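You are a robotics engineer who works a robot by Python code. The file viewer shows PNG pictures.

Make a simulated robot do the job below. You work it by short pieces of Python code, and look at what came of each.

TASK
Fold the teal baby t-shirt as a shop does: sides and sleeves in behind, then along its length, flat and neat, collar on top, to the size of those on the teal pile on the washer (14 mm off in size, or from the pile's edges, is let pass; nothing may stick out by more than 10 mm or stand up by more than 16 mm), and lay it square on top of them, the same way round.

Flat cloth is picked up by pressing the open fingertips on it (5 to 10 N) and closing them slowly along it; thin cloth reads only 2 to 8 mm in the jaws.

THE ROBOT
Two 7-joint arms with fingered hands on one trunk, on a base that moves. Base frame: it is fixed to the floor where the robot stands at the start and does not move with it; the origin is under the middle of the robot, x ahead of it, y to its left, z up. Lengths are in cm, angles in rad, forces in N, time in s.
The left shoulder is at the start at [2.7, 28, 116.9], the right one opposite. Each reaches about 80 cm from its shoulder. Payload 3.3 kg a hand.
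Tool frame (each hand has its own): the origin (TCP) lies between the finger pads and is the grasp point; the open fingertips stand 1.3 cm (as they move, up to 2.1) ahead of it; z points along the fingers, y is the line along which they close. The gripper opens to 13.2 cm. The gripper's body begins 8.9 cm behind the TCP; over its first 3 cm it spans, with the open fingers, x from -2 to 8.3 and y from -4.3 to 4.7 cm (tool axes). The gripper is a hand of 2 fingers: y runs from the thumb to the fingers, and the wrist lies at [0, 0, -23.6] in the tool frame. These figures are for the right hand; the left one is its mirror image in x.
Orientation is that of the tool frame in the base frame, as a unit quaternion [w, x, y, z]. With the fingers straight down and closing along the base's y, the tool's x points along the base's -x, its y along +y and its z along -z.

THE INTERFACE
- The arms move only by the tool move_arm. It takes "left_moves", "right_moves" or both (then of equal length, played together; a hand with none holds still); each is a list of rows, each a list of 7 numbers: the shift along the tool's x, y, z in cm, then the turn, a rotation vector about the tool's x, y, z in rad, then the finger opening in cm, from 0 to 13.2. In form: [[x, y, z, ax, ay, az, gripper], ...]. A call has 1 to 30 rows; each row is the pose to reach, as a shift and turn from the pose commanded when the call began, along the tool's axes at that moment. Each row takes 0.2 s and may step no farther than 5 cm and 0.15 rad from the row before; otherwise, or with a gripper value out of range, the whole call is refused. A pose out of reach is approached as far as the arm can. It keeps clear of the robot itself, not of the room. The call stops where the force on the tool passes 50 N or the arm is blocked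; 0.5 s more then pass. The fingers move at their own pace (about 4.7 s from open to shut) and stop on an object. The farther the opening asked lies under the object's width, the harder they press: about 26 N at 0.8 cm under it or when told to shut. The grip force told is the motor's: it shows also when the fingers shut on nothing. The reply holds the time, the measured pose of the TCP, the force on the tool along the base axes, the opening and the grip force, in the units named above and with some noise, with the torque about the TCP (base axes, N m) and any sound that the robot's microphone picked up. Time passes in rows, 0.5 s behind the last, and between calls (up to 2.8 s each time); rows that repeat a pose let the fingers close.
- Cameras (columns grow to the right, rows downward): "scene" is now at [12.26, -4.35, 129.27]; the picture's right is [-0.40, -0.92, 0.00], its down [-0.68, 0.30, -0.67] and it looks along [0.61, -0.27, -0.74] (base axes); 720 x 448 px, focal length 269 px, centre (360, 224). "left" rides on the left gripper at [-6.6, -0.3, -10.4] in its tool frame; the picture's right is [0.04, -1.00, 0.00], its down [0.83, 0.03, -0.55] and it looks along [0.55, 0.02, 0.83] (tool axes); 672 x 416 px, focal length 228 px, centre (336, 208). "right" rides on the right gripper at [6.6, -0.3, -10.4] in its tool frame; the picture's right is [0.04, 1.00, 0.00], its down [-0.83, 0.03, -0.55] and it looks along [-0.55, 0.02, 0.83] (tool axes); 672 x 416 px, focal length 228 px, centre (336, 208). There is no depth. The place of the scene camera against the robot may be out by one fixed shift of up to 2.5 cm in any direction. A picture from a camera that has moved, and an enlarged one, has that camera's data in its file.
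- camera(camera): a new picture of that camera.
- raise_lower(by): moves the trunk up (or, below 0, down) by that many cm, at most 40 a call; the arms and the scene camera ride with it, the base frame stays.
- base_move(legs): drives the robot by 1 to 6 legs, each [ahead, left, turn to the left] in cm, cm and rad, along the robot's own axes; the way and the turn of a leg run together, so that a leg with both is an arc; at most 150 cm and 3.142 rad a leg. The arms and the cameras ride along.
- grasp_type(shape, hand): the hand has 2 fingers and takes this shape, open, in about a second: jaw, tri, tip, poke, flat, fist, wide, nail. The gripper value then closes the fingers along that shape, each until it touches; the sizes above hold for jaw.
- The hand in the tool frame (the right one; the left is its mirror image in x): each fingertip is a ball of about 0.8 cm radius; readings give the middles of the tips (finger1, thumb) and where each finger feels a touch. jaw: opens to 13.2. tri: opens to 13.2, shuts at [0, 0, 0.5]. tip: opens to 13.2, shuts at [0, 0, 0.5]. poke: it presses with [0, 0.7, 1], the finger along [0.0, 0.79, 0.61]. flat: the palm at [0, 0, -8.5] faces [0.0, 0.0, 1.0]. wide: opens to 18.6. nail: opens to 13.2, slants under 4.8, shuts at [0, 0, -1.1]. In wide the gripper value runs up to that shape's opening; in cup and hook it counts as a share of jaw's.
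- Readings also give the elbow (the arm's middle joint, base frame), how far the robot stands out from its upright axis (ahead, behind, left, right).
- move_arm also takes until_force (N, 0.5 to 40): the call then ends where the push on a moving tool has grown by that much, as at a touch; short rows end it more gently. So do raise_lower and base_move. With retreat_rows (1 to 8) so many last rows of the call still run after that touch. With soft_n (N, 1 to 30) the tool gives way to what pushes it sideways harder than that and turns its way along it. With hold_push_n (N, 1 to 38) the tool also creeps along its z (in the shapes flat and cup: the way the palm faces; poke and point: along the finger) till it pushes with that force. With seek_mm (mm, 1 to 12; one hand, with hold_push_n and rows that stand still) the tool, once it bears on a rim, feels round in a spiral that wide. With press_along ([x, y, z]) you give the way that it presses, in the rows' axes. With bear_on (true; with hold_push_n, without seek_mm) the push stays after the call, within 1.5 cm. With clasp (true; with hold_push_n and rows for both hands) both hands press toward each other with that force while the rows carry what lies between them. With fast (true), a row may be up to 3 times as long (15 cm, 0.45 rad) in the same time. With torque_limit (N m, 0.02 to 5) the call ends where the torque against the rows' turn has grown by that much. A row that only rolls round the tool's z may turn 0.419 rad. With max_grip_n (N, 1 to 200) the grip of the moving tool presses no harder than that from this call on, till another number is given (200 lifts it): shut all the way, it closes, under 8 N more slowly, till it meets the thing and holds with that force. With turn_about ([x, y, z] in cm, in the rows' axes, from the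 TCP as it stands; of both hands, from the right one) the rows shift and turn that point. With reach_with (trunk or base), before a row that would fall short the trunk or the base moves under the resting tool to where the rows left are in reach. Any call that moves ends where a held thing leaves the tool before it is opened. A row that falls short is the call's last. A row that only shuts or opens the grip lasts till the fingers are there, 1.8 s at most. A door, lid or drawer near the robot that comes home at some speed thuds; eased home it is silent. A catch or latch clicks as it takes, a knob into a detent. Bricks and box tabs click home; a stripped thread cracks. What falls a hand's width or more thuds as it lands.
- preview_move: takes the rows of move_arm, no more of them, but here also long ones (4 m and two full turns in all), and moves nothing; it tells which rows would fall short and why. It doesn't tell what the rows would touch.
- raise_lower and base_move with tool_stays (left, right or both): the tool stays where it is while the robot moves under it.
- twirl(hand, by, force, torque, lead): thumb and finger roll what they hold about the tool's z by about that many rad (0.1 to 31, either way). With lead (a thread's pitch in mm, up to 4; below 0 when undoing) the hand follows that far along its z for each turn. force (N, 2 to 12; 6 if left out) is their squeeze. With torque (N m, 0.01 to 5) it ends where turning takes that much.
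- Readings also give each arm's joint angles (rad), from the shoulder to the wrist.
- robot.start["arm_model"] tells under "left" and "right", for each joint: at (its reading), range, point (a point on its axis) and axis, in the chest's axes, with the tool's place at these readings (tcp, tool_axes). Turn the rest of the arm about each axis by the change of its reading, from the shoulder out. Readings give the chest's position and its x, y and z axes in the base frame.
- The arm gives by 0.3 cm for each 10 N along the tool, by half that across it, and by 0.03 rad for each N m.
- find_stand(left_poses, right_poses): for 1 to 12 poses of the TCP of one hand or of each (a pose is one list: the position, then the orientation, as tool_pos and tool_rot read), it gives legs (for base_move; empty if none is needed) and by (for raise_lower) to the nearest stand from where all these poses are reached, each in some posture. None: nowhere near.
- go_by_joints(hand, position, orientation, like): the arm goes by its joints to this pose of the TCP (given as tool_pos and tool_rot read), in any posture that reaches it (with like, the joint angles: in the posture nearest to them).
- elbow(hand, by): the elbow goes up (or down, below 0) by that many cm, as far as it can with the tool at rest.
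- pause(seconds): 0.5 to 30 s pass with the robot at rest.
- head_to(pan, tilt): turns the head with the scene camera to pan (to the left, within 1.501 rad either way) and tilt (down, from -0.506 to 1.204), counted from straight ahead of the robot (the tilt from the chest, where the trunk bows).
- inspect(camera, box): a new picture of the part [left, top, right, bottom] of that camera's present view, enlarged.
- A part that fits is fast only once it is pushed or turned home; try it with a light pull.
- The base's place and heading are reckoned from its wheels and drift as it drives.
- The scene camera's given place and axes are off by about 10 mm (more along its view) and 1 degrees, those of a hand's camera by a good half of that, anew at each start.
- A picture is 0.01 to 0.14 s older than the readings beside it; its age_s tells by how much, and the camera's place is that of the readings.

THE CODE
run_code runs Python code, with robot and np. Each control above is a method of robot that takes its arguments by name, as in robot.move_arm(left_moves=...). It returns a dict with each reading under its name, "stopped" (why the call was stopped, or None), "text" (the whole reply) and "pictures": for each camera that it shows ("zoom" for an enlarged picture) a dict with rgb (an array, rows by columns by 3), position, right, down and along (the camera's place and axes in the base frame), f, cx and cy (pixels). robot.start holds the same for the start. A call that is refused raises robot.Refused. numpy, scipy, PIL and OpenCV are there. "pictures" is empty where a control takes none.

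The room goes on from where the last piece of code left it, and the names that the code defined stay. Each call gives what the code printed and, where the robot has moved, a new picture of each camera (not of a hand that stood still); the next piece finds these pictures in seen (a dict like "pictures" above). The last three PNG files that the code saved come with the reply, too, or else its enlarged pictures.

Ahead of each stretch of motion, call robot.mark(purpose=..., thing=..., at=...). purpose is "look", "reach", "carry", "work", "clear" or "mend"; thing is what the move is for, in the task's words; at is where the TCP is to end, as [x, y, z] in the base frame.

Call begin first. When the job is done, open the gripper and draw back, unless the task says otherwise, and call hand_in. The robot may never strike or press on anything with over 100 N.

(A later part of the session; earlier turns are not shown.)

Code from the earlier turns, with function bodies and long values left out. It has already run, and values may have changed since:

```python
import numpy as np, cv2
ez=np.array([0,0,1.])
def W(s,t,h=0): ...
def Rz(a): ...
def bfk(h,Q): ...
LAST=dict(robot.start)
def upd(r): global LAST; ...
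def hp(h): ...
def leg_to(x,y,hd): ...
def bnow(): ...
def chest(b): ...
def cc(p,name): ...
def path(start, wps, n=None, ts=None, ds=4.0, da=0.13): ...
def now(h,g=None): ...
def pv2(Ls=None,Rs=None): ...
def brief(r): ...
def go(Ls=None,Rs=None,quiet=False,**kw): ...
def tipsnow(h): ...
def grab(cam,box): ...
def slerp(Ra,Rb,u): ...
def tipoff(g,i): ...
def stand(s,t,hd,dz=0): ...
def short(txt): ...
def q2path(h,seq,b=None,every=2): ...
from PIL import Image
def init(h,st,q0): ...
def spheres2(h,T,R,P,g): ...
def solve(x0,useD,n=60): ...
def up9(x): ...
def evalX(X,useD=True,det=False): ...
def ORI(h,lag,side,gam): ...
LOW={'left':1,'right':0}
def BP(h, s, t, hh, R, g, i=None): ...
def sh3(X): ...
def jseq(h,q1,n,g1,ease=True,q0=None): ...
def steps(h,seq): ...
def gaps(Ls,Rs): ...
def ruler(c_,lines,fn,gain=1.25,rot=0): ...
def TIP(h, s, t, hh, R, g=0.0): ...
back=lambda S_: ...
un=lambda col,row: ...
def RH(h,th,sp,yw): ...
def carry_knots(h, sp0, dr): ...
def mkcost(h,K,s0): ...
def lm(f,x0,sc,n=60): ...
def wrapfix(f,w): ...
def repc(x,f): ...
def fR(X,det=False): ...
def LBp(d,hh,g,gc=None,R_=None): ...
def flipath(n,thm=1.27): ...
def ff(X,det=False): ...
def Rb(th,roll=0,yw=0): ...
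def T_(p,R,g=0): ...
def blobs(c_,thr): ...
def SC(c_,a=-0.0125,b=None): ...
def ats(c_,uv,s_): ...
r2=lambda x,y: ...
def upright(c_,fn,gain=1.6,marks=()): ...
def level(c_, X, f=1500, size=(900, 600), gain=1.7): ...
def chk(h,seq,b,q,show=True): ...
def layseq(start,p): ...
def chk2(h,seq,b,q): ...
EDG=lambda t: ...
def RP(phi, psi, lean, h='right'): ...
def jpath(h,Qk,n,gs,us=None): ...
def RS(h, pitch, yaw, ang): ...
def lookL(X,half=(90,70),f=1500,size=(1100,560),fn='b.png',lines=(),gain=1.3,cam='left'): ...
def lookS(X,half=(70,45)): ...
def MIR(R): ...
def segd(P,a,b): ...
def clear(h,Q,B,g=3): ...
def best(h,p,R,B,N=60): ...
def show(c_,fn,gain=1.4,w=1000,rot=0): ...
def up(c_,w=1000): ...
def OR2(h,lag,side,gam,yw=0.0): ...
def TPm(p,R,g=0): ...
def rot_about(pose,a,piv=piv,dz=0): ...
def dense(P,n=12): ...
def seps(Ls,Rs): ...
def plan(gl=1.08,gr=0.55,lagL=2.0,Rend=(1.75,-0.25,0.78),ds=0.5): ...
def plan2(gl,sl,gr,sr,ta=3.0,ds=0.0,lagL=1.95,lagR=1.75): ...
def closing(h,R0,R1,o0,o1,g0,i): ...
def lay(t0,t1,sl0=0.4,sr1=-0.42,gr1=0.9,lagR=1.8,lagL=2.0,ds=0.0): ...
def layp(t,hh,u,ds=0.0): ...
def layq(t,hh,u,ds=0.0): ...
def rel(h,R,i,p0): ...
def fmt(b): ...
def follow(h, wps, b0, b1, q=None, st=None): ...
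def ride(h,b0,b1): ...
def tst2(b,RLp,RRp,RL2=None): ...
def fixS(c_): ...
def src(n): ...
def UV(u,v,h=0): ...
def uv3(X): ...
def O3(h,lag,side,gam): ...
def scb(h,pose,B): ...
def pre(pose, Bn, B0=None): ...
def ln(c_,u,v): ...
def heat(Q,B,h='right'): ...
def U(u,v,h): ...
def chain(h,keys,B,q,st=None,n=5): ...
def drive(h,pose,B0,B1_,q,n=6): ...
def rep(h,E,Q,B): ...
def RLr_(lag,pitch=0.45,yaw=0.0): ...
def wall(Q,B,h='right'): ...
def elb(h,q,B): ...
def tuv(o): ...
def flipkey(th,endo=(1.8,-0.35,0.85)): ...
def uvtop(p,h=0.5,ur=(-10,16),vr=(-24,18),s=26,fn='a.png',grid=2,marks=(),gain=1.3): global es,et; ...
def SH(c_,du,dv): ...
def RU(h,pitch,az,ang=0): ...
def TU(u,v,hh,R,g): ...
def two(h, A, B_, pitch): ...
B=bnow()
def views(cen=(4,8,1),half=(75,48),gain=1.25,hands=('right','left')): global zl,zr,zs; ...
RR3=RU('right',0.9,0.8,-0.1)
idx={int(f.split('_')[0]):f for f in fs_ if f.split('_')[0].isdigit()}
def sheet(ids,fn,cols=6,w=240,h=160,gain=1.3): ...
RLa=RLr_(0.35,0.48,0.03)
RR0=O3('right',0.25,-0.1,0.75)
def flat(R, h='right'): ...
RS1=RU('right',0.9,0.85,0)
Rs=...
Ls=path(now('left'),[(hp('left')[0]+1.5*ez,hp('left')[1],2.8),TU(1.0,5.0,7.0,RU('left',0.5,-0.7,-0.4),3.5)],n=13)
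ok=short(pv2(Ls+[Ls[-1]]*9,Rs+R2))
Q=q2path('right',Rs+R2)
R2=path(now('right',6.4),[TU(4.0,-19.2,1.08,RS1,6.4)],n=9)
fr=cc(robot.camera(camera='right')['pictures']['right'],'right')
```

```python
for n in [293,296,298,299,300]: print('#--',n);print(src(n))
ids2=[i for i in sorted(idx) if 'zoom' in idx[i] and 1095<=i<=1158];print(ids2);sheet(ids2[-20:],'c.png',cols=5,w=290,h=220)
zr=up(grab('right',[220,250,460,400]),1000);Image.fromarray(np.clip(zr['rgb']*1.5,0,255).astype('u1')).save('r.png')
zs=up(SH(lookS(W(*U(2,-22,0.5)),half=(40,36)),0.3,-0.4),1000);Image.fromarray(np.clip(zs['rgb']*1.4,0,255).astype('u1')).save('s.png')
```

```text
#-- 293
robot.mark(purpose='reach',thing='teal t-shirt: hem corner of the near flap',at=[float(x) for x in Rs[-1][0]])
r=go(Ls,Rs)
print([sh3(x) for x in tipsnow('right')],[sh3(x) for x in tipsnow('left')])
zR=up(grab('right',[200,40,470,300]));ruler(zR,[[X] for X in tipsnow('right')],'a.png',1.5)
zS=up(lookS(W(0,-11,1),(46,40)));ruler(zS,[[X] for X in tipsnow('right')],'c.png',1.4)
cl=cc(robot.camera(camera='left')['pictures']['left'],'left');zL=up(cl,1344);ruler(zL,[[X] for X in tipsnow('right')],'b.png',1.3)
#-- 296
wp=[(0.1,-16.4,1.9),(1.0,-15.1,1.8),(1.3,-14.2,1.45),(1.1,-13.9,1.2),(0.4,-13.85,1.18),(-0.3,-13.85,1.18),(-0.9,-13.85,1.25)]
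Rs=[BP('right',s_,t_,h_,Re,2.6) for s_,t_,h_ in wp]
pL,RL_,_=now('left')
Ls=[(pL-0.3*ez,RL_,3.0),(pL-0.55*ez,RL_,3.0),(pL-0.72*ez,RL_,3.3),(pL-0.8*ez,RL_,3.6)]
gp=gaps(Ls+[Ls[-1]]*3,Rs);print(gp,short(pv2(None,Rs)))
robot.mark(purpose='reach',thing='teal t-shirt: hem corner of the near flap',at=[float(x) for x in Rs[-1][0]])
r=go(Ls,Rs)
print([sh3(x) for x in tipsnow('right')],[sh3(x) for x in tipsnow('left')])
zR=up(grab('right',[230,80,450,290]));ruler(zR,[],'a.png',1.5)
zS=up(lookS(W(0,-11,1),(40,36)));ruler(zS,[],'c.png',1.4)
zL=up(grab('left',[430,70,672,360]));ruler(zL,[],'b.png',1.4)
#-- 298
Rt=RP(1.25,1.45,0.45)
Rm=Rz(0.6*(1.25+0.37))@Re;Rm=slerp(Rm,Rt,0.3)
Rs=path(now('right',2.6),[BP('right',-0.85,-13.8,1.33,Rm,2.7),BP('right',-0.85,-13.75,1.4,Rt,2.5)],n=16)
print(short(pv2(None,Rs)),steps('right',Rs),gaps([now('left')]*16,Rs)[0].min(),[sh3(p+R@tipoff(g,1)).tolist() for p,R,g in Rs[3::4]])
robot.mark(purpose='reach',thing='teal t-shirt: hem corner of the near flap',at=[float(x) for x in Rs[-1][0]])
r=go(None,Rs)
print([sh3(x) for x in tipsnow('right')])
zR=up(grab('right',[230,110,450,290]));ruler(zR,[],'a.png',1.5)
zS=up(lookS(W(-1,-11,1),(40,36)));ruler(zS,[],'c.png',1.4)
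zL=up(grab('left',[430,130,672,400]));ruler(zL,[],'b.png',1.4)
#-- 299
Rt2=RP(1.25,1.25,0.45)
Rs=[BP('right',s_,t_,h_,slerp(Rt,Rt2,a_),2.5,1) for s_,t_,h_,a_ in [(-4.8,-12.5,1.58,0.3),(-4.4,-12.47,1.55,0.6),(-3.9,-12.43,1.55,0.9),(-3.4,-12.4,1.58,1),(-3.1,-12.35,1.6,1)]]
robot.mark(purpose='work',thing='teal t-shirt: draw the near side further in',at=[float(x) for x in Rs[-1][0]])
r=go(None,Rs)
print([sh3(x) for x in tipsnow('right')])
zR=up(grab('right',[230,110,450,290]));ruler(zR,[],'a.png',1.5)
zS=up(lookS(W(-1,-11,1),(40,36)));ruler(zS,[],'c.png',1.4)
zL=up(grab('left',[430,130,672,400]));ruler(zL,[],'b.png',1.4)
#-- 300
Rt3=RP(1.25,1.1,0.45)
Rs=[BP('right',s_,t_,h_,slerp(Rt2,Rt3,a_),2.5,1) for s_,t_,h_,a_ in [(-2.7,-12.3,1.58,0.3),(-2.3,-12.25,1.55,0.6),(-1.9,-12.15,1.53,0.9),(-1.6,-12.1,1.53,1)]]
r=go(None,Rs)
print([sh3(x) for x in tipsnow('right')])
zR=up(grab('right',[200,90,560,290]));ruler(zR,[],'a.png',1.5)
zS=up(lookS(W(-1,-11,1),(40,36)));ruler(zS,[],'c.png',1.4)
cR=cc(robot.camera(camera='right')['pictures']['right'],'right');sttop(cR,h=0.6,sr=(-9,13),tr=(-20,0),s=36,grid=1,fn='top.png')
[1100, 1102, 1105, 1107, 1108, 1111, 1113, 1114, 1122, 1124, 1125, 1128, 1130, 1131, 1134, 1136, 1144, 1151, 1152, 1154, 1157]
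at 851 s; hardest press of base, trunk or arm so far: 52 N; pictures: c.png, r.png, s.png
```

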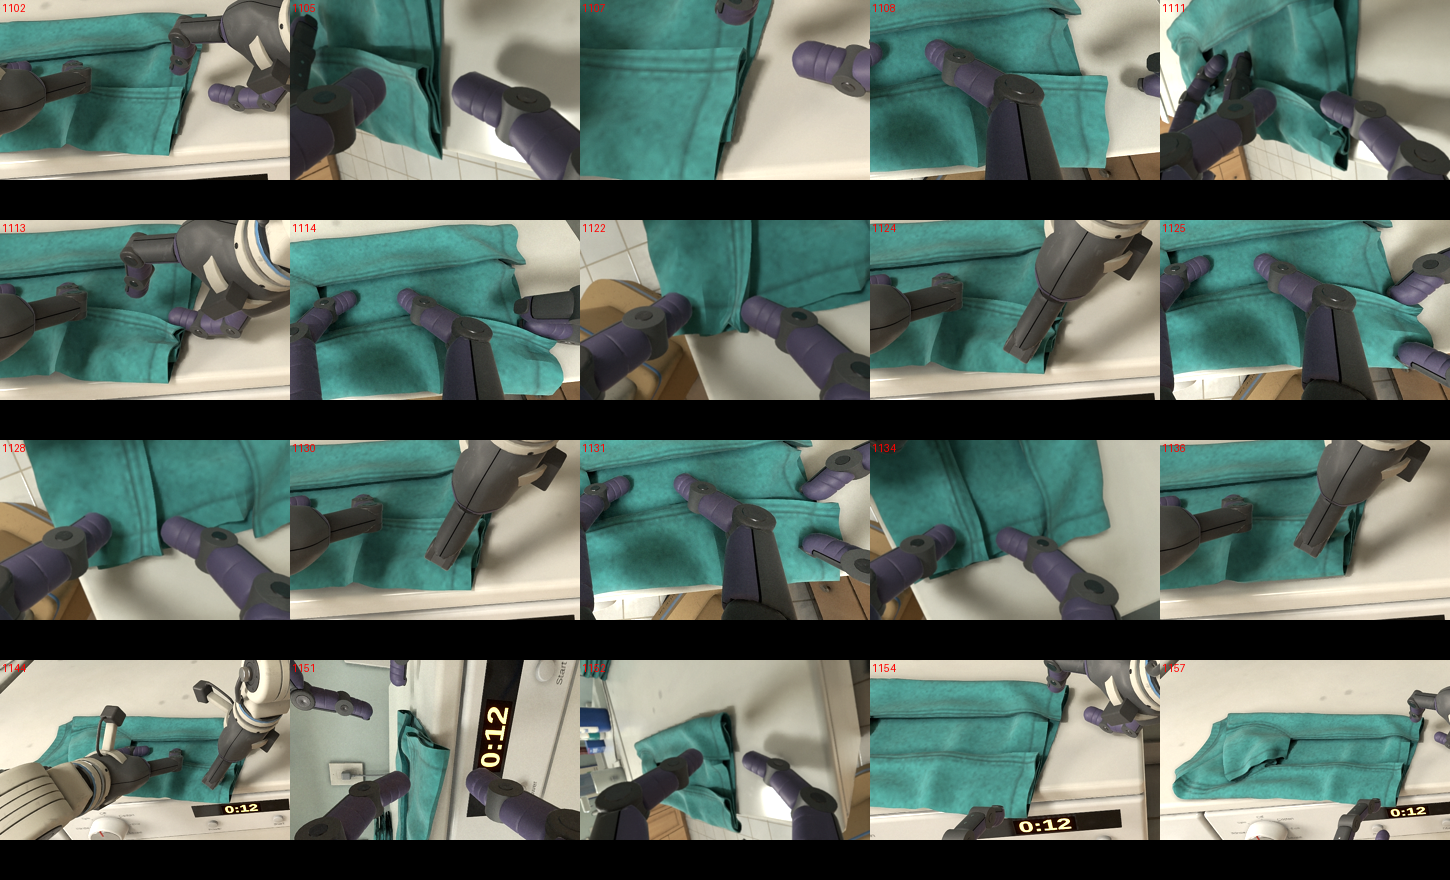

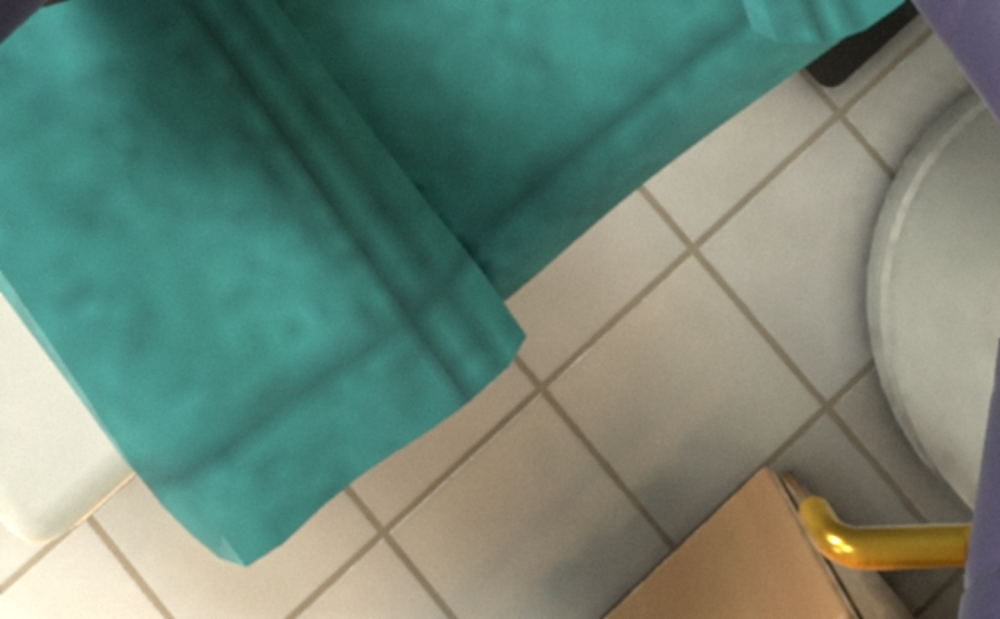

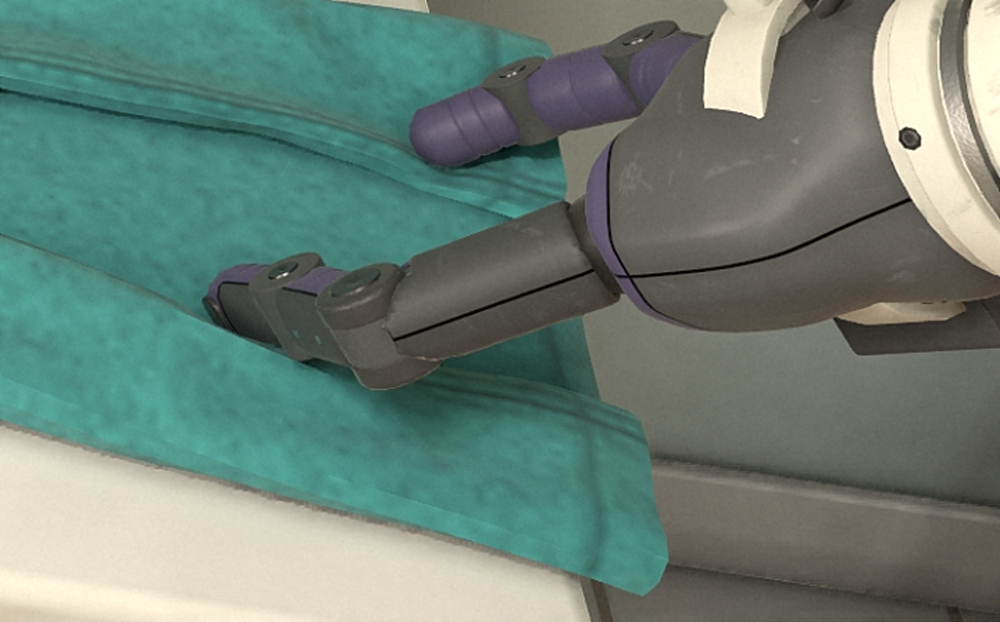

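```python
BB=stand(-50.5,-24.5,0.31,bnow()[3]);B=bnow()
RRm=slerp(RS1,RR0,0.25)
Rs=path(now('right',6.4),[TU(4.0,-19.2,2.6,RS1,6.5),TU(7.0,-21.0,6.5,RRm,5.2)],n=7)
print(short(pv2(None,Rs)),steps('right',Rs));Q=q2path('right',Rs);print(Q[-1].round(2),wall(Q,B))
E0,Q0=drive('right',Rs[-1],B,BB,Q[-1],n=6);print(E0.round(2),Q0[-1].round(2),wall(Q0[-1],BB))
kR=[BP('right',*U(8.0,-27.5,1.5),slerp(RRm,RR0,0.6),5.2),BP('right',*U(8.0,-27.2,-3.0),RR0,5.5)]
E1,Q1=chain('right',kR,BB,Q0[-1],Rs[-1],n=5);print(E1.round(2),Q1[-1].round(2),wall(Q1,BB))
# where the left hand rides to
pL=now('left');Rr=Rz(BB[2]-B[2]);pn=np.array([BB[0],BB[1],0])+Rr@(pL[0]-np.array([B[0],B[1],0]));print(uv3(pn))
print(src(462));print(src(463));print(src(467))
```

```text
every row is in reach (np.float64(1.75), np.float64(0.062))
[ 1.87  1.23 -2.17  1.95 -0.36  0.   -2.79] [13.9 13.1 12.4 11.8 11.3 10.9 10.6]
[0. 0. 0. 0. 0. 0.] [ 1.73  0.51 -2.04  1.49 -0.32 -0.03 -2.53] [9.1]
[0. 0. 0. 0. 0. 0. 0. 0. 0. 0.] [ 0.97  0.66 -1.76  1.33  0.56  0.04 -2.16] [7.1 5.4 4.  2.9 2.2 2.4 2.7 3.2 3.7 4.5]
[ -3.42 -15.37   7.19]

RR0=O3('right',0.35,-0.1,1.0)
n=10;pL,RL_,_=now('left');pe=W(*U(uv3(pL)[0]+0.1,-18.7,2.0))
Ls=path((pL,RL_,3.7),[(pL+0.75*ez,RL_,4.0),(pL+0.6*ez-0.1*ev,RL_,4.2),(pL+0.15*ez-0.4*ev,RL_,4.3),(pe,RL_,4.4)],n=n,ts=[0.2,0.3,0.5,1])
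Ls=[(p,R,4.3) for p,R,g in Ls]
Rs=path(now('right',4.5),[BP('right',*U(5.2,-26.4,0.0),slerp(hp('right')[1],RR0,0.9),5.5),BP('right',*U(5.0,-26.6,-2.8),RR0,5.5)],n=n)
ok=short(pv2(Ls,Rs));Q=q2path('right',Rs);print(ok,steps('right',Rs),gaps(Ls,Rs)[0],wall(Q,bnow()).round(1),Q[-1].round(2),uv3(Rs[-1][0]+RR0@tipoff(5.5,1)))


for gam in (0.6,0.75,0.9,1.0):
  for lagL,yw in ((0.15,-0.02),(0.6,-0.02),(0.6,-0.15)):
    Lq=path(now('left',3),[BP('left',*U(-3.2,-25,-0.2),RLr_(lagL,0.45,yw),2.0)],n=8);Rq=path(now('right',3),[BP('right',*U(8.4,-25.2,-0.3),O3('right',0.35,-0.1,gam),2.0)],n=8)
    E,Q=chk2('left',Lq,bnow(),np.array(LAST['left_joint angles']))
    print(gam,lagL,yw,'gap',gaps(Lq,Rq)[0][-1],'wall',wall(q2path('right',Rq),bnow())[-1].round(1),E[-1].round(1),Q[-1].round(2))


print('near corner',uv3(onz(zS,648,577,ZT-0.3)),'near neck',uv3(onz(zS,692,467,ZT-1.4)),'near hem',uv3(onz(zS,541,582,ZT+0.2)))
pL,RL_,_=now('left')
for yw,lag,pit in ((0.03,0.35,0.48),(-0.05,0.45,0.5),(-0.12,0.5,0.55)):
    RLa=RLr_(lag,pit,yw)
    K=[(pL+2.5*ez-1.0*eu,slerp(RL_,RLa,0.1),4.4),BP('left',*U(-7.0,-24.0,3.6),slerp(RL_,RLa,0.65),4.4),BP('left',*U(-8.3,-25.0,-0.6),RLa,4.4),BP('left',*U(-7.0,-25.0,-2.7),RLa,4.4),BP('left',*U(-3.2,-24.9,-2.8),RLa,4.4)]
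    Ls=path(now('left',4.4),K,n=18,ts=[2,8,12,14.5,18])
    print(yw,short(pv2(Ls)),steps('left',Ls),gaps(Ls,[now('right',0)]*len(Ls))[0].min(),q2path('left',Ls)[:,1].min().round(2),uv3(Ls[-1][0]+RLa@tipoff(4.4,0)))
at 851 s; hardest press of base, trunk or arm so far: 52 N; pictures: scene
```

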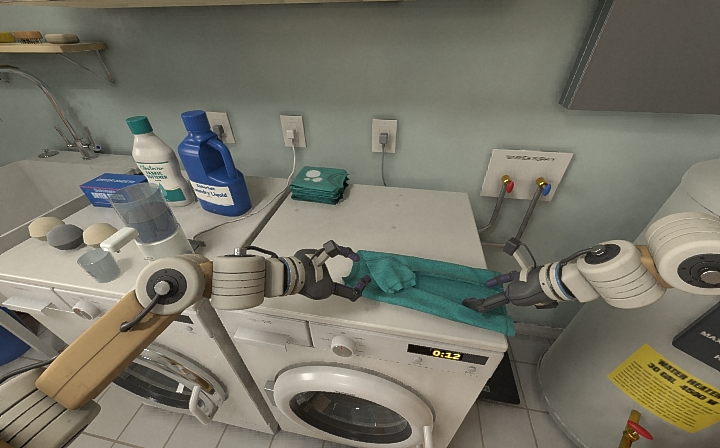

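```python
def elb(Q,B,h='right'):
    c,Cx=chest(B);T,R,P,A=bfk(h,np.atleast_2d(Q));P=c+P@Cx.T;return uv3(P[-1,3])
def gap2(pl,ql,pr,qr,B):
    S={}
    for h,p,q in (('left',pl,ql),('right',pr,qr)):
        c,Cx=chest(B);T,R,P,A=bfk(h,np.atleast_2d(q));S[h],rad=spheres2(h,(c+T@Cx.T)[None],(Cx@R)[None],(c+P@Cx.T)[None],[p[2]])
    d=np.linalg.norm(S['left'][0][:,:,None]-S['right'][0][:,None],axis=-1)-rad[:,None]-rad
    return d.min().round(1)
qL=np.array(LAST['left_joint angles'])
for b_ in [(-50.5,-24.5,0.31),(-50.5,-23,0.31),(-50.5,-23,0.22),(-51.5,-22,0.25)]:
    BB=stand(*b_,bnow()[3]);E0,Q0=drive('right',Rs[-1],B,BB,Q[-1],n=6)
    Rr=Rz(BB[2]-B[2]);pn=(np.array([BB[0],BB[1],0])+Rr@(pL[0]-np.array([B[0],B[1],0])),Rr@pL[1],3.3)
    kL=[BP('left',*U(-8.3,-24.0,-0.4),RLa,5.0),BP('left',*U(-2.0,-24.0,0.8),RLa,0.3)]
    EL,QL=chain('left',kL,BB,qL,pn,n=8);print(b_,rep('left',EL,QL,BB),QL[-1].round(2))
    for gam,lag in ((0.75,0.25),(0.9,0.35),(0.75,0.5)):
        R0=O3('right',lag,-0.1,gam);kR=[BP('right',*U(8.0,-27,1.5),slerp(RRm,R0,0.8),5.2),BP('right',*U(8.0,-26.5,-2.5),R0,5.5),BP('right',*U(8.0,-24,0.8),R0,0.3)]
        E1,Q1=chain('right',kR,BB,Q0[-1],Rs[-1],n=5);print('   ',gam,lag,E1.max().round(1),wall(Q1,BB).min().round(1),wall(Q1,BB)[-1].round(1),elb(Q1[9],BB),'gap',gap2(kL[-1],QL[-1],kR[-1],Q1[-1],BB))
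```

```text
(-50.5, -24.5, 0.31) l e0.0 q2 -0.18 db 2.5 [ 1.1  -0.18 -1.74  1.35  0.09 -1.36  1.91]
    0.75 0.25 0.0 2.3 5.6 [-23.68 -59.93  17.15] gap 3.9
    0.9 0.35 0.0 2.9 6.5 [-23.31 -59.02  16.97] gap 1.1
    0.75 0.5 0.0 2.8 5.0 [-21.79 -60.26  20.75] gap 1.9
(-50.5, -23, 0.31) l e0.0 q2 -0.24 db 2.2 [ 1.09 -0.24 -1.74  1.29  0.08 -1.36  1.92]
    0.75 0.25 0.0 2.9 6.1 [-23.93 -59.41  17.46] gap 3.9
    0.9 0.35 0.0 3.4 6.8 [-23.56 -58.6   17.29] gap 1.1
    0.75 0.5 0.0 3.2 5.4 [-22.12 -59.8   21.04] gap 1.9
(-50.5, -23, 0.22) l e0.0 q2 -0.14 db 2.7 [ 1.11 -0.14 -1.74  1.4   0.02 -1.45  2.01]
    0.75 0.25 0.0 3.8 7.1 [-26.19 -58.37  16.47] gap 3.9
    0.9 0.35 0.0 4.1 7.6 [-25.94 -57.87  16.45] gap 1.1
    0.75 0.5 0.0 4.1 6.2 [-24.27 -58.95  20.15] gap 1.9
(-51.5, -22, 0.25) l e0.0 q2 -0.22 db 2.9 [ 1.1  -0.22 -1.72  1.27  0.04 -1.38  1.96]
    0.75 0.25 0.0 4.4 7.7 [-26.4  -57.78  16.8 ] gap 3.9
    0.9 0.35 0.0 4.6 8.0 [-26.13 -57.38  16.85] gap 1.1
    0.75 0.5 0.0 4.7 6.7 [-24.56 -58.42  20.5 ] gap 1.9
at 851 s; hardest press of base, trunk or arm so far: 52 N; pictures: none, as the robot has not moved
```

```python
BB=stand(-51.2,-22.6,0.24,bnow()[3])
robot.mark(purpose='reach',thing='teal baby t-shirt (hem corners)',at=[float(x) for x in W(*U(8,-24,1.5))])
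r=go(None,Rs,quiet=True);print(wall(LAST['right_joint angles'],bnow()))
r=upd(robot.base_move(legs=[leg_to(*BB[:3])],tool_stays='right'));brief(r);print(bnow(),wall(LAST['right_joint angles'],bnow()),[uv3(t) for t in tipsnow('left')],[uv3(t) for t in tipsnow('right')])
views(cen=(4,-8,1),half=(105,62))
fr=cc(robot.camera(camera='right')['pictures']['right'],'right');uvtop(fr,h=0.7,ur=(-9,16),vr=(-29,-1),s=36,fn='r.png',grid=1)
```

```text
[10.6]
t=856.5 stopped=None
L st=[ -2.22 -16.81] h=7.19 F=[2.6, -0.2, -1.3] w=3.25 g=0.1 q=[0.78, 0.31, -0.75, 1.76, -0.85, -0.59, 2.23] tips=[[0.07, 2.55, 0.59], [0.07, -2.57, 0.46]]
R st=[  8.7  -20.28] h=6.81 F=[-0.1, 0.0, 0.5] w=5.21 g=0.1 q=[1.7, 0.44, -1.99, 1.37, -0.35, 0.08, -2.58] tips=[[-0.03, 3.34, 0.51], [0.0, -3.49, 0.51]]
hardest press of base, trunk or arm so far: 52 N
stops so far: 3
(-4.0, -44.04, 0.246, 0.21999999999999886) [10.9] [array([ -1.2 , -15.78,   7.71]), array([ -5.52, -17.97,   6.05])] [array([  9.19, -23.06,   5.43]), array([  5.02, -18.08,   7.54])]
at 856 s; hardest press of base, trunk or arm so far: 52 N; pictures: scene, right, left, s.png, l.png, r.png
```

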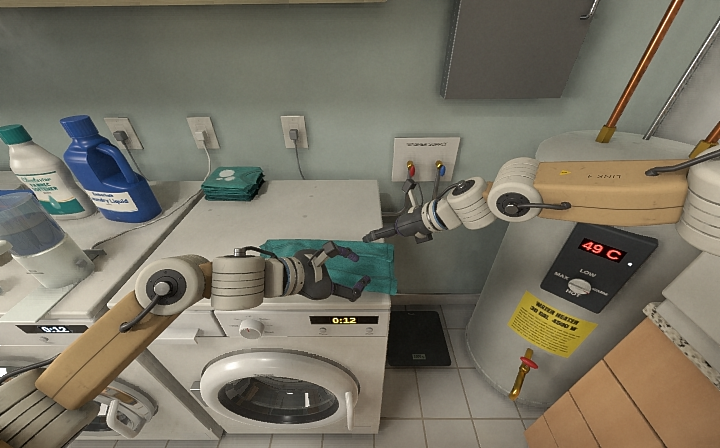

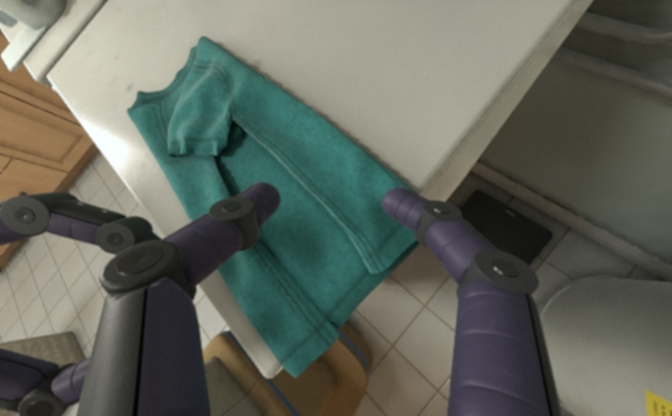

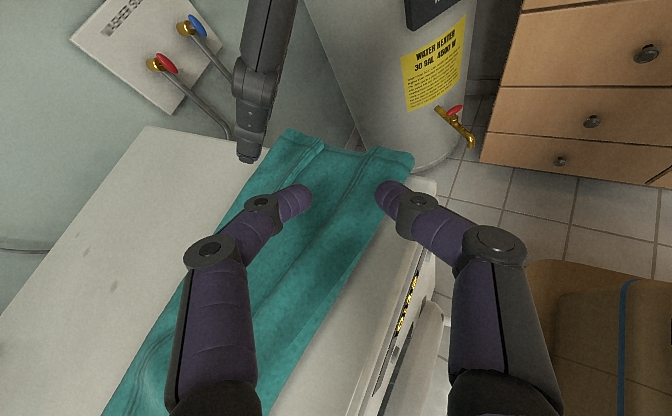

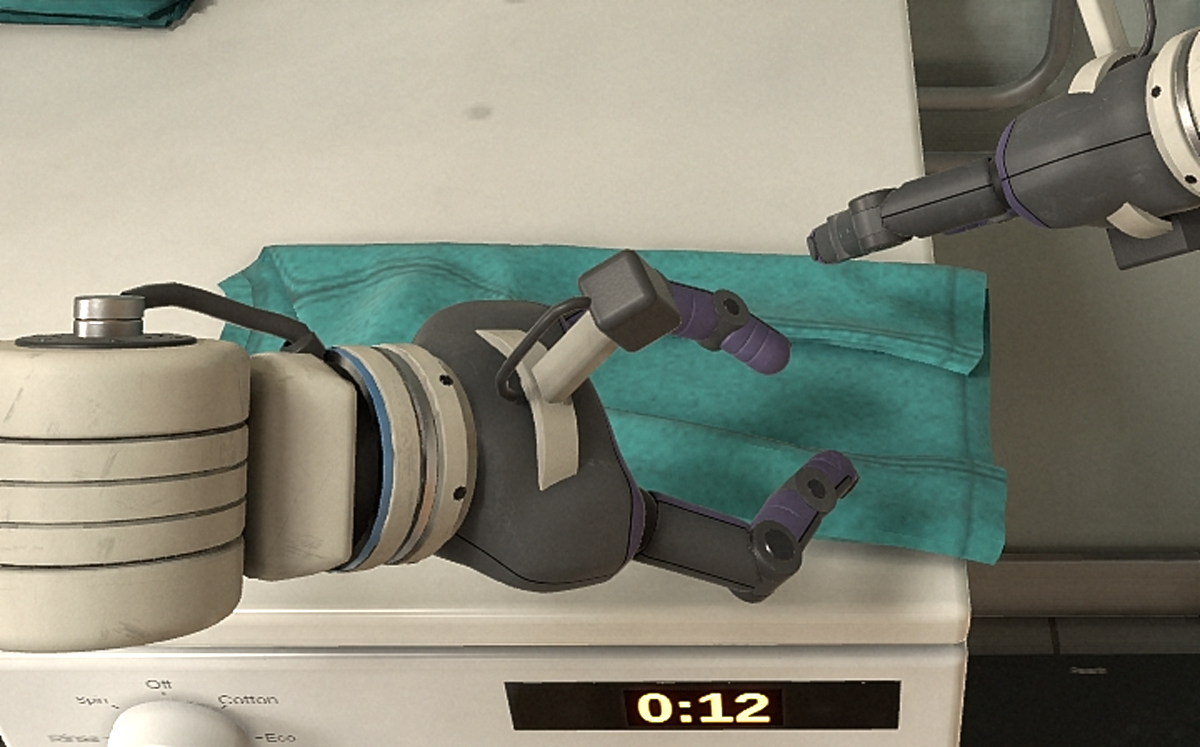

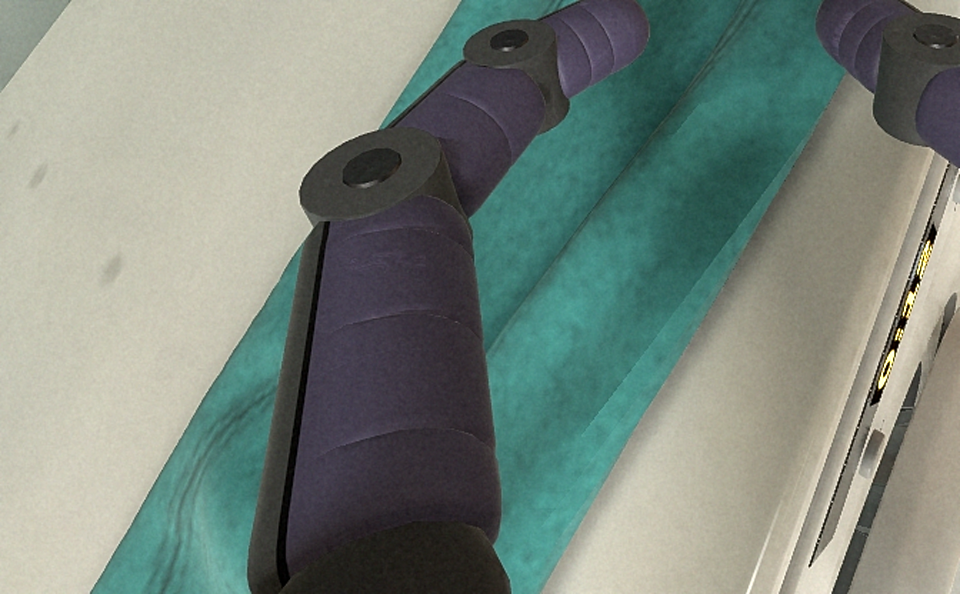

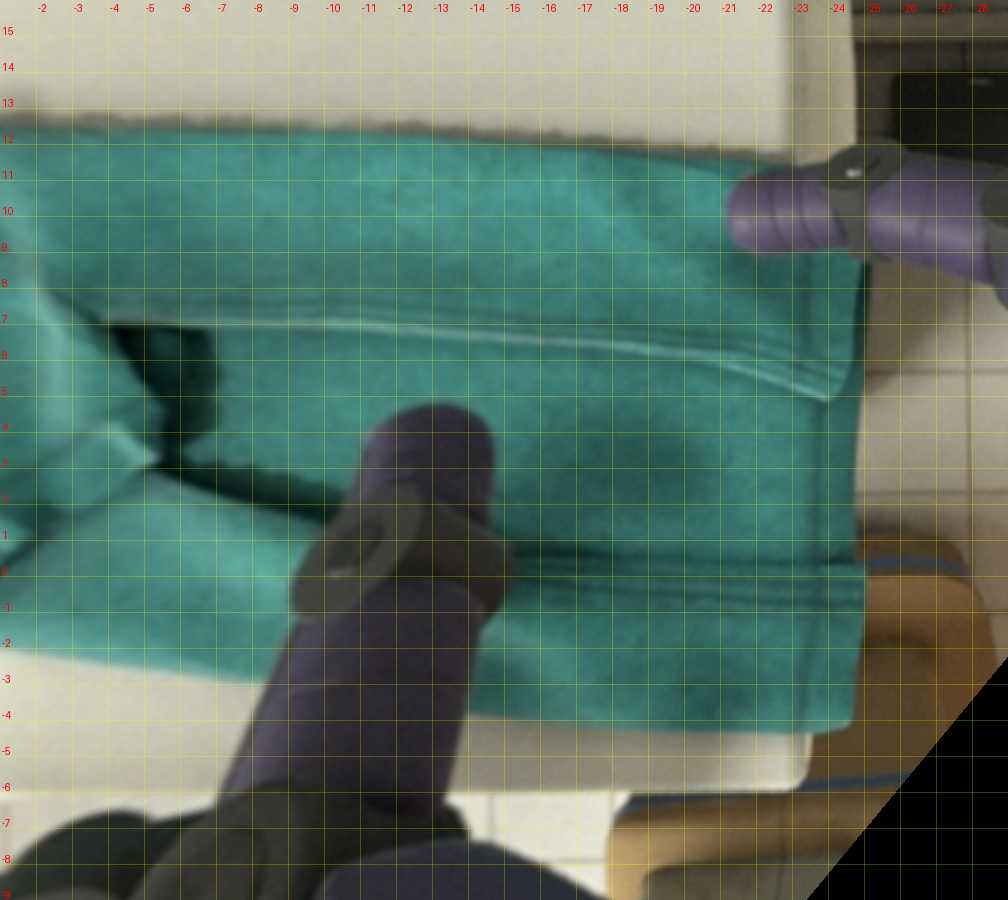

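```python
B=bnow();print(LOW)
RLs=RU('left',0.62,-0.45,-0.4)
wl=[(-5.2,-19.5,3.6),(-4.6,-19.8,2.3),(-4.1,-19.8,1.75),(-3.5,-19.8,1.56),(-2.9,-19.8,1.54),(-2.3,-19.8,1.54),(-1.8,-19.8,1.54)]
Ls=path(now('left'),[BP('left',*U(*wl[0]),RLs,1.8,1)],n=5)+[BP('left',*U(*w),RLs,1.8,1) for w in wl[1:]]
Rs=path(now('right'),[BP('right',*U(8.6,-21.2,3.0),RRm,2.8,0),BP('right',*U(8.6,-20.9,1.08),RRm,2.6,0)],n=7);Rs+=[Rs[-1]]*(len(Ls)-len(Rs))
ok=short(pv2(Ls,Rs));g_=gaps(Ls,Rs)[0];print(ok,g_,steps('left',Ls),[uv3(Ls[-1][0]+RLs@tipoff(1.8,0)),uv3(Rs[-1][0]+RRm@tipoff(2.6,1))],wall(q2path('right',Rs),B).min())
assert ok=='every row is in reach' and g_.min()>1.0
robot.mark(purpose='work',thing='teal baby t-shirt (draw the near side further in)',at=[float(x) for x in Ls[-1][0]])
r=go(Ls,Rs);print([uv3(t) for t in tipsnow('left')],[uv3(t) for t in tipsnow('right')]);views(cen=(3,-17,1),half=(70,48))
fr=cc(robot.camera(camera='right')['pictures']['right'],'right');uvtop(fr,h=0.7,ur=(-9,16),vr=(-29,-1),s=36,fn='r.png',grid=1)
```

```text
{'left': 1, 'right': 0}
every row is in reach [4.3 4.5 4.7 5.  5.2 4.8 4.3 3.8 3.3 2.8 2.4] (np.float64(1.46), np.float64(0.089)) [array([  0.25, -17.31,   2.62]), array([  6.02, -17.84,   2.35])] 11.499999999999993
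t=859.8 stopped=None
L st=[  0.43 -18.38] h=2.41 F=[2.2, 0.6, -1.8] w=1.84 g=0.1 q=[0.8, 0.14, -1.07, 1.65, -0.35, -1.07, 2.25] tips=[[0.03, 1.66, 0.42], [-0.06, -1.84, 0.51]]
R st=[  8.71 -19.09] h=2.01 F=[0.1, 0.2, 1.5] w=2.58 g=0.1 q=[1.58, 0.37, -2.01, 1.27, -0.26, 0.05, -2.64] tips=[[0.0, 2.22, 0.65], [0.13, -2.12, 0.38]]
left joints allow a turn about the tool's z of: [6.283, -1.396]
right joints allow a turn about the tool's z of: [6.283, -0.698]
hardest press of base, trunk or arm so far: 52 N
stops so far: 3
[array([  0.17, -17.27,   2.67]), array([ -1.85, -19.91,   1.57])] [array([  8.71, -20.96,   0.92]), array([  5.99, -17.95,   2.49])]
at 860 s; hardest press of base, trunk or arm so far: 52 N; pictures: scene, right, left, s.png, l.png, r.png
```

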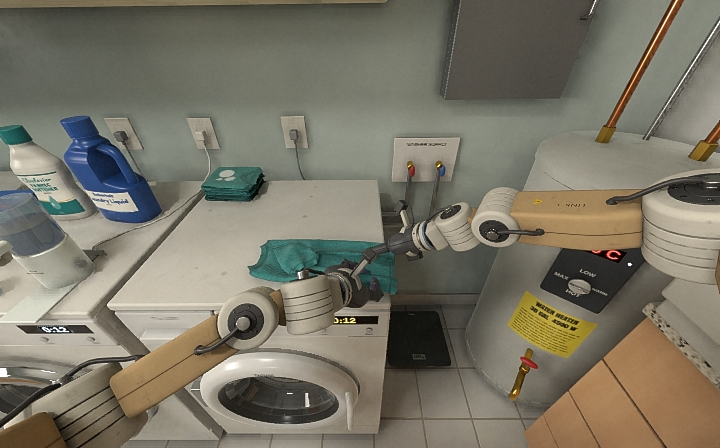

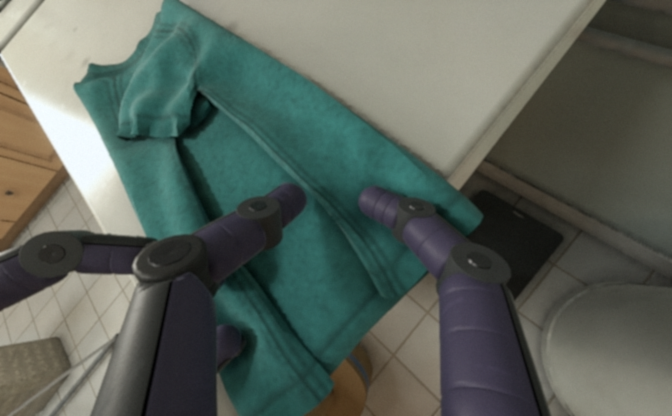

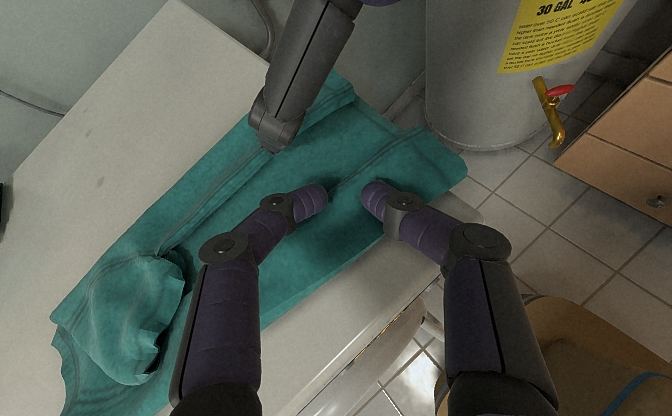

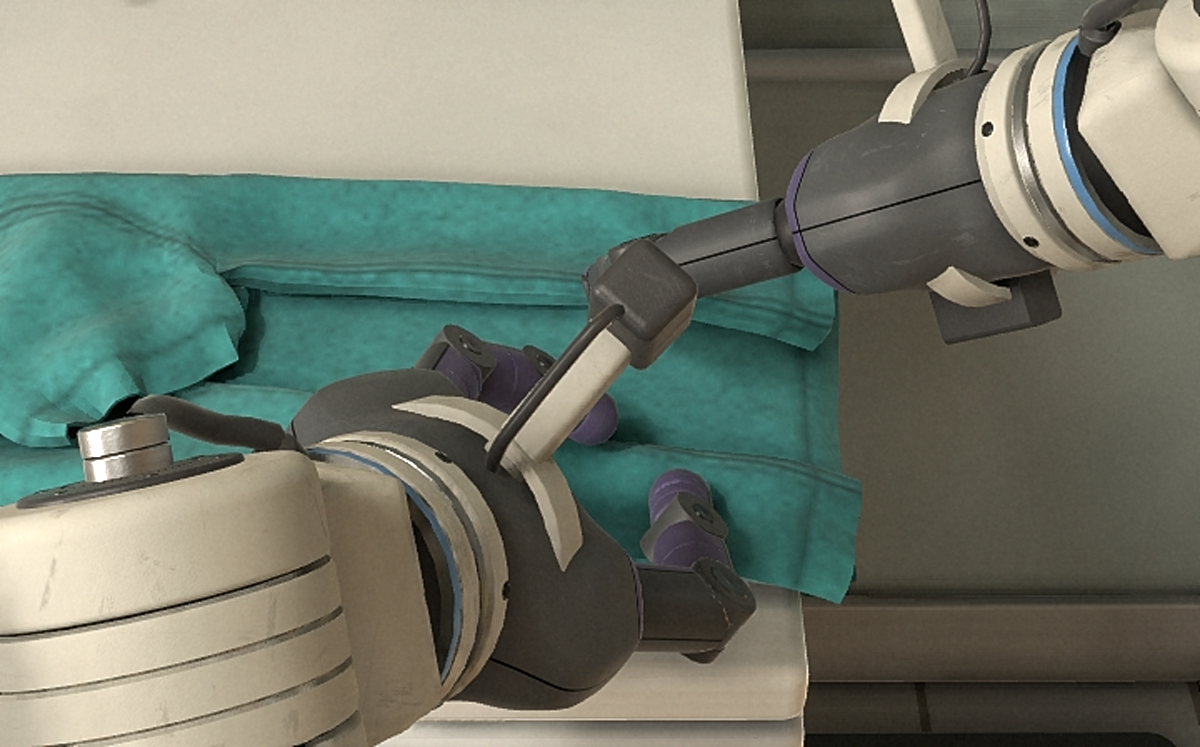

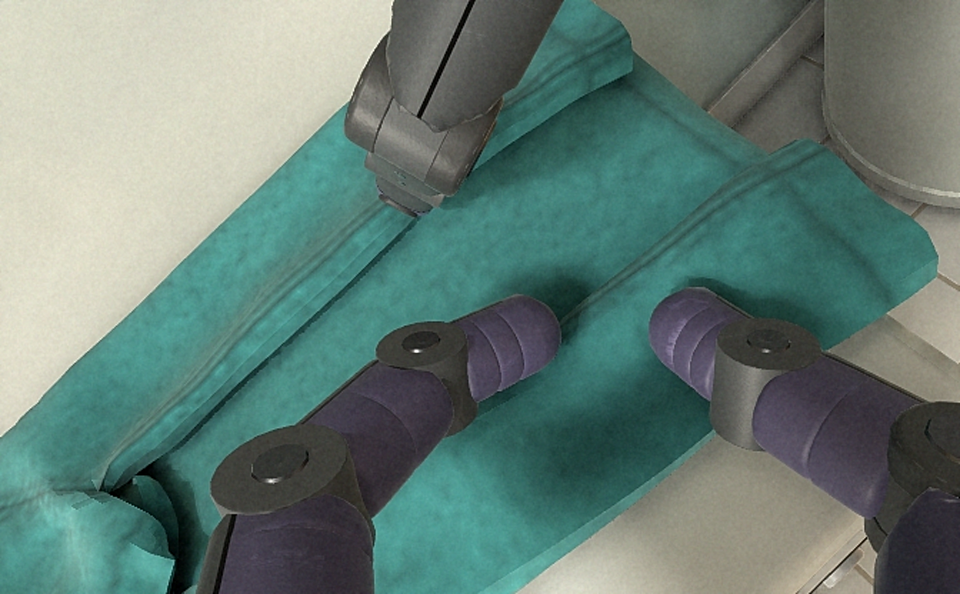

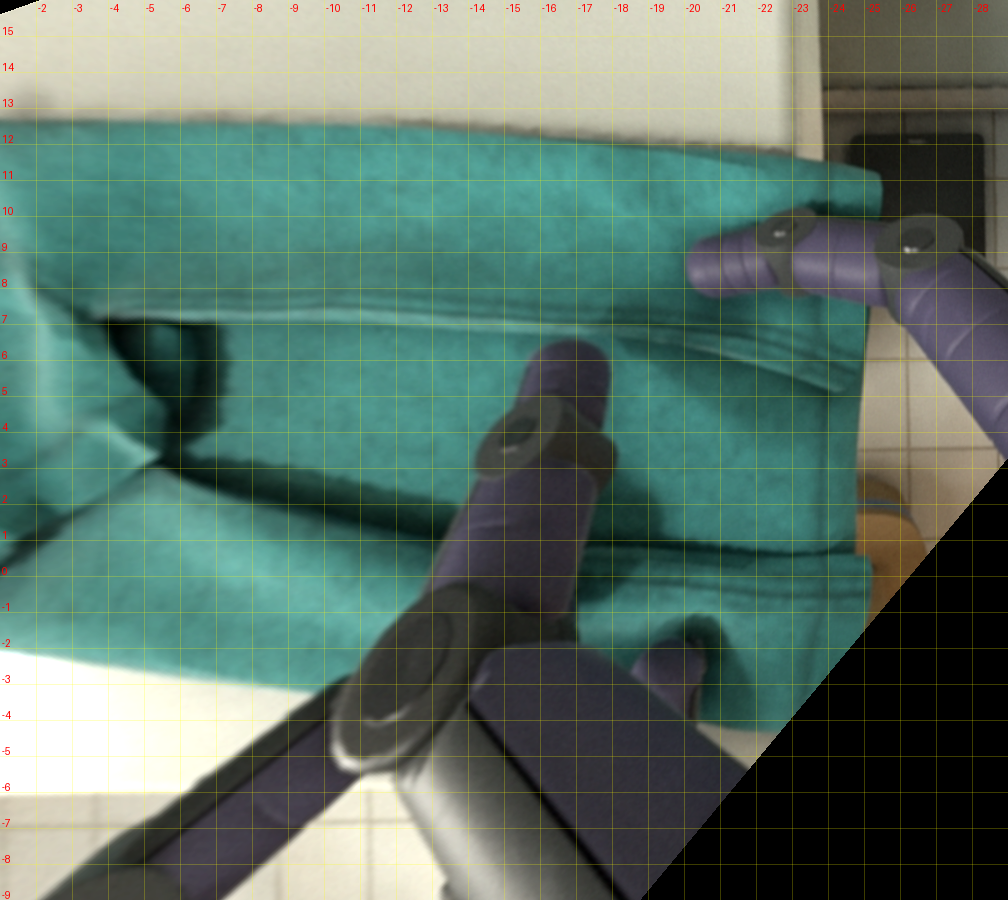

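```python
RLa=RLr_(0.35,0.48,0.03);RR0=O3('right',0.25,-0.1,0.75)
La=[BP('left',*U(*w),RLs,1.8,1) for w in [(-1.7,-19.9,1.25),(-1.65,-20.0,1.0),(-1.6,-20.4,0.98),(-1.55,-20.8,0.98),(-1.5,-21.1,0.98)]]
Ra=[BP('right',*U(*w),RRm,2.6,0) for w in [(8.6,-20.9,1.08),(8.6,-20.9,1.08),(8.65,-21.25,1.08),(8.7,-21.55,1.08),(8.7,-21.8,1.08)]]
KL=[BP('left',*U(-1.6,-21.2,2.6),RLs,2.4,1),BP('left',*U(-3.2,-25.5,4.0),slerp(RLs,RLa,0.5),4.2,1),BP('left',*U(-3.8,-27.7,0.6),slerp(RLs,RLa,0.9),5.0,1),BP('left',*U(-3.4,-27.3,-2.3),RLa,5.0,1),BP('left',*U(-2.7,-24.6,-2.4),RLa,5.0,1)]
KR=[BP('right',*U(8.7,-21.9,2.6),RRm,3.0,0),BP('right',*U(8.2,-25.5,3.4),slerp(RRm,RR0,0.5),4.5,0),BP('right',*U(8.0,-27.7,0.6),slerp(RRm,RR0,0.9),5.4,0),BP('right',*U(8.0,-27.4,-2.6),RR0,5.5,0),BP('right',*U(8.1,-24.9,-2.7),RR0,5.5,0)]
ts=[2,7,11.5,14.5,17]
Ls=La+path(La[-1],KL,n=17,ts=ts);Rs=Ra+path(Ra[-1],KR,n=17,ts=ts)
ok=short(pv2(Ls,Rs));g_=gaps(Ls,Rs)[0];Q=q2path('right',Rs);print(ok,g_,steps('left',Ls),steps('right',Rs),wall(Q,B).round(1),q2path('left',Ls)[:,1].min(),[uv3(Ls[-1][0]+RLa@tipoff(5,0)),uv3(Rs[-1][0]+RR0@tipoff(5.5,1))])
```

```text
[('left', '18, 19, 20', " meet the robot's body")] [2.5 2.5 2.5 2.5 2.5 2.2 2.1 2.1 2.1 2.2 2.4 2.5 2.8 3.2 3.6 4.  4.1 4.1
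 4.  3.9 3.8 3.7] (np.float64(1.51), np.float64(0.071)) (np.float64(1.4), np.float64(0.114)) [13.  13.  12.8 12.6 12.4 12.2 12.  10.6  9.   7.5  6.2  5.2  4.5  4.
  3.8  4.   4.4  5.2  6.   6.3  6.9  7.8] -0.303543745513021 [array([  0.28, -22.5 ,   3.1 ]), array([  7.39, -23.15,   4.14])]
at 860 s; hardest press of base, trunk or arm so far: 52 N; pictures: scene
```

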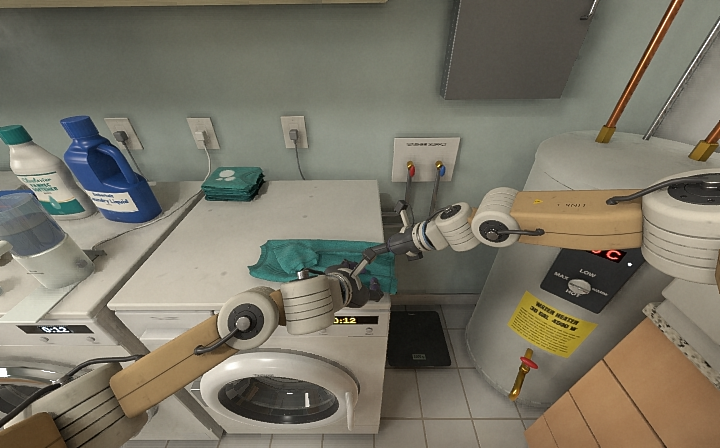

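```python
RLa=RLr_(0.35,0.48,-0.03)
KL=[BP('left',*U(-1.7,-21.2,2.6),RLs,2.4,1),BP('left',*U(-5.2,-23.8,3.6),slerp(RLs,RLa,0.55),4.2,1),BP('left',*U(-7.3,-25.2,0.3),slerp(RLs,RLa,0.95),5.0,1),BP('left',*U(-6.2,-25.0,-2.3),RLa,5.0,1),BP('left',*U(-2.9,-24.6,-2.4),RLa,5.0,1)]
Ls=La+path(La[-1],KL,n=17,ts=[2,7,11,14,17])
ok=short(pv2(Ls,Rs));g_=gaps(Ls,Rs)[0];print(ok,g_.min(),steps('left',Ls),q2path('left',Ls)[:,1].min(),[uv3(p+R@tipoff(g,1)).tolist() for p,R,g in Ls[9:]])
assert ok=='every row is in reach' and g_.min()>1.5
robot.mark(purpose='reach',thing='teal baby t-shirt (hem corners)',at=[float(x) for x in Rs[-1][0]])
r=go(Ls,Rs);print([uv3(t) for t in tipsnow('left')],[uv3(t) for t in tipsnow('right')],wall(LAST['right_joint angles'],bnow()));views(cen=(3,-23,0.5),half=(60,42),gain=1.4)
```

```text
every row is in reach 2.2 (np.float64(1.4), np.float64(0.079)) -0.1754558084178693 [[-3.58, -22.6, 3.64], [-4.46, -23.26, 3.74], [-5.2, -23.8, 3.6], [-5.86, -24.28, 3.14], [-6.56, -24.79, 2.3], [-7.1, -25.15, 1.29], [-7.3, -25.2, 0.3], [-7.13, -25.15, -0.69], [-6.73, -25.08, -1.75], [-6.2, -25.0, -2.3], [-5.43, -24.91, -2.35], [-4.29, -24.77, -2.39], [-2.9, -24.6, -2.4]]
t=864.9 stopped=None
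L st=[  0.28 -23.7 ] h=0.61 F=[1.8, 1.0, -2.2] w=5.02 g=0.0 q=[1.18, -0.17, -1.77, 1.34, -0.25, -1.32, 2.29] tips=[[0.06, 3.33, 0.48], [0.0, -3.32, 0.41]]
R st=[  9.47 -23.76] h=0.69 F=[-0.2, -0.1, 0.5] w=5.40 g=0.0 q=[0.96, 0.56, -1.63, 1.25, 0.43, 0.08, -2.21] tips=[[0.05, 3.47, 0.52], [-0.01, -3.65, 0.45]]
left joints allow a turn about the tool's z of: [1.047, -1.745]
right joints allow a turn about the tool's z of: [6.283, -1.222]
hardest press of base, trunk or arm so far: 52 N
stops so far: 3
[array([  0.25, -22.65,   3.14]), array([ -2.94, -24.66,  -2.34])] [array([  8.14, -25.01,  -2.7 ]), array([  7.37, -23.24,   4.15])] [7.3]
at 865 s; hardest press of base, trunk or arm so far: 52 N; pictures: scene, right, left, s.png, r.png, l.png
```

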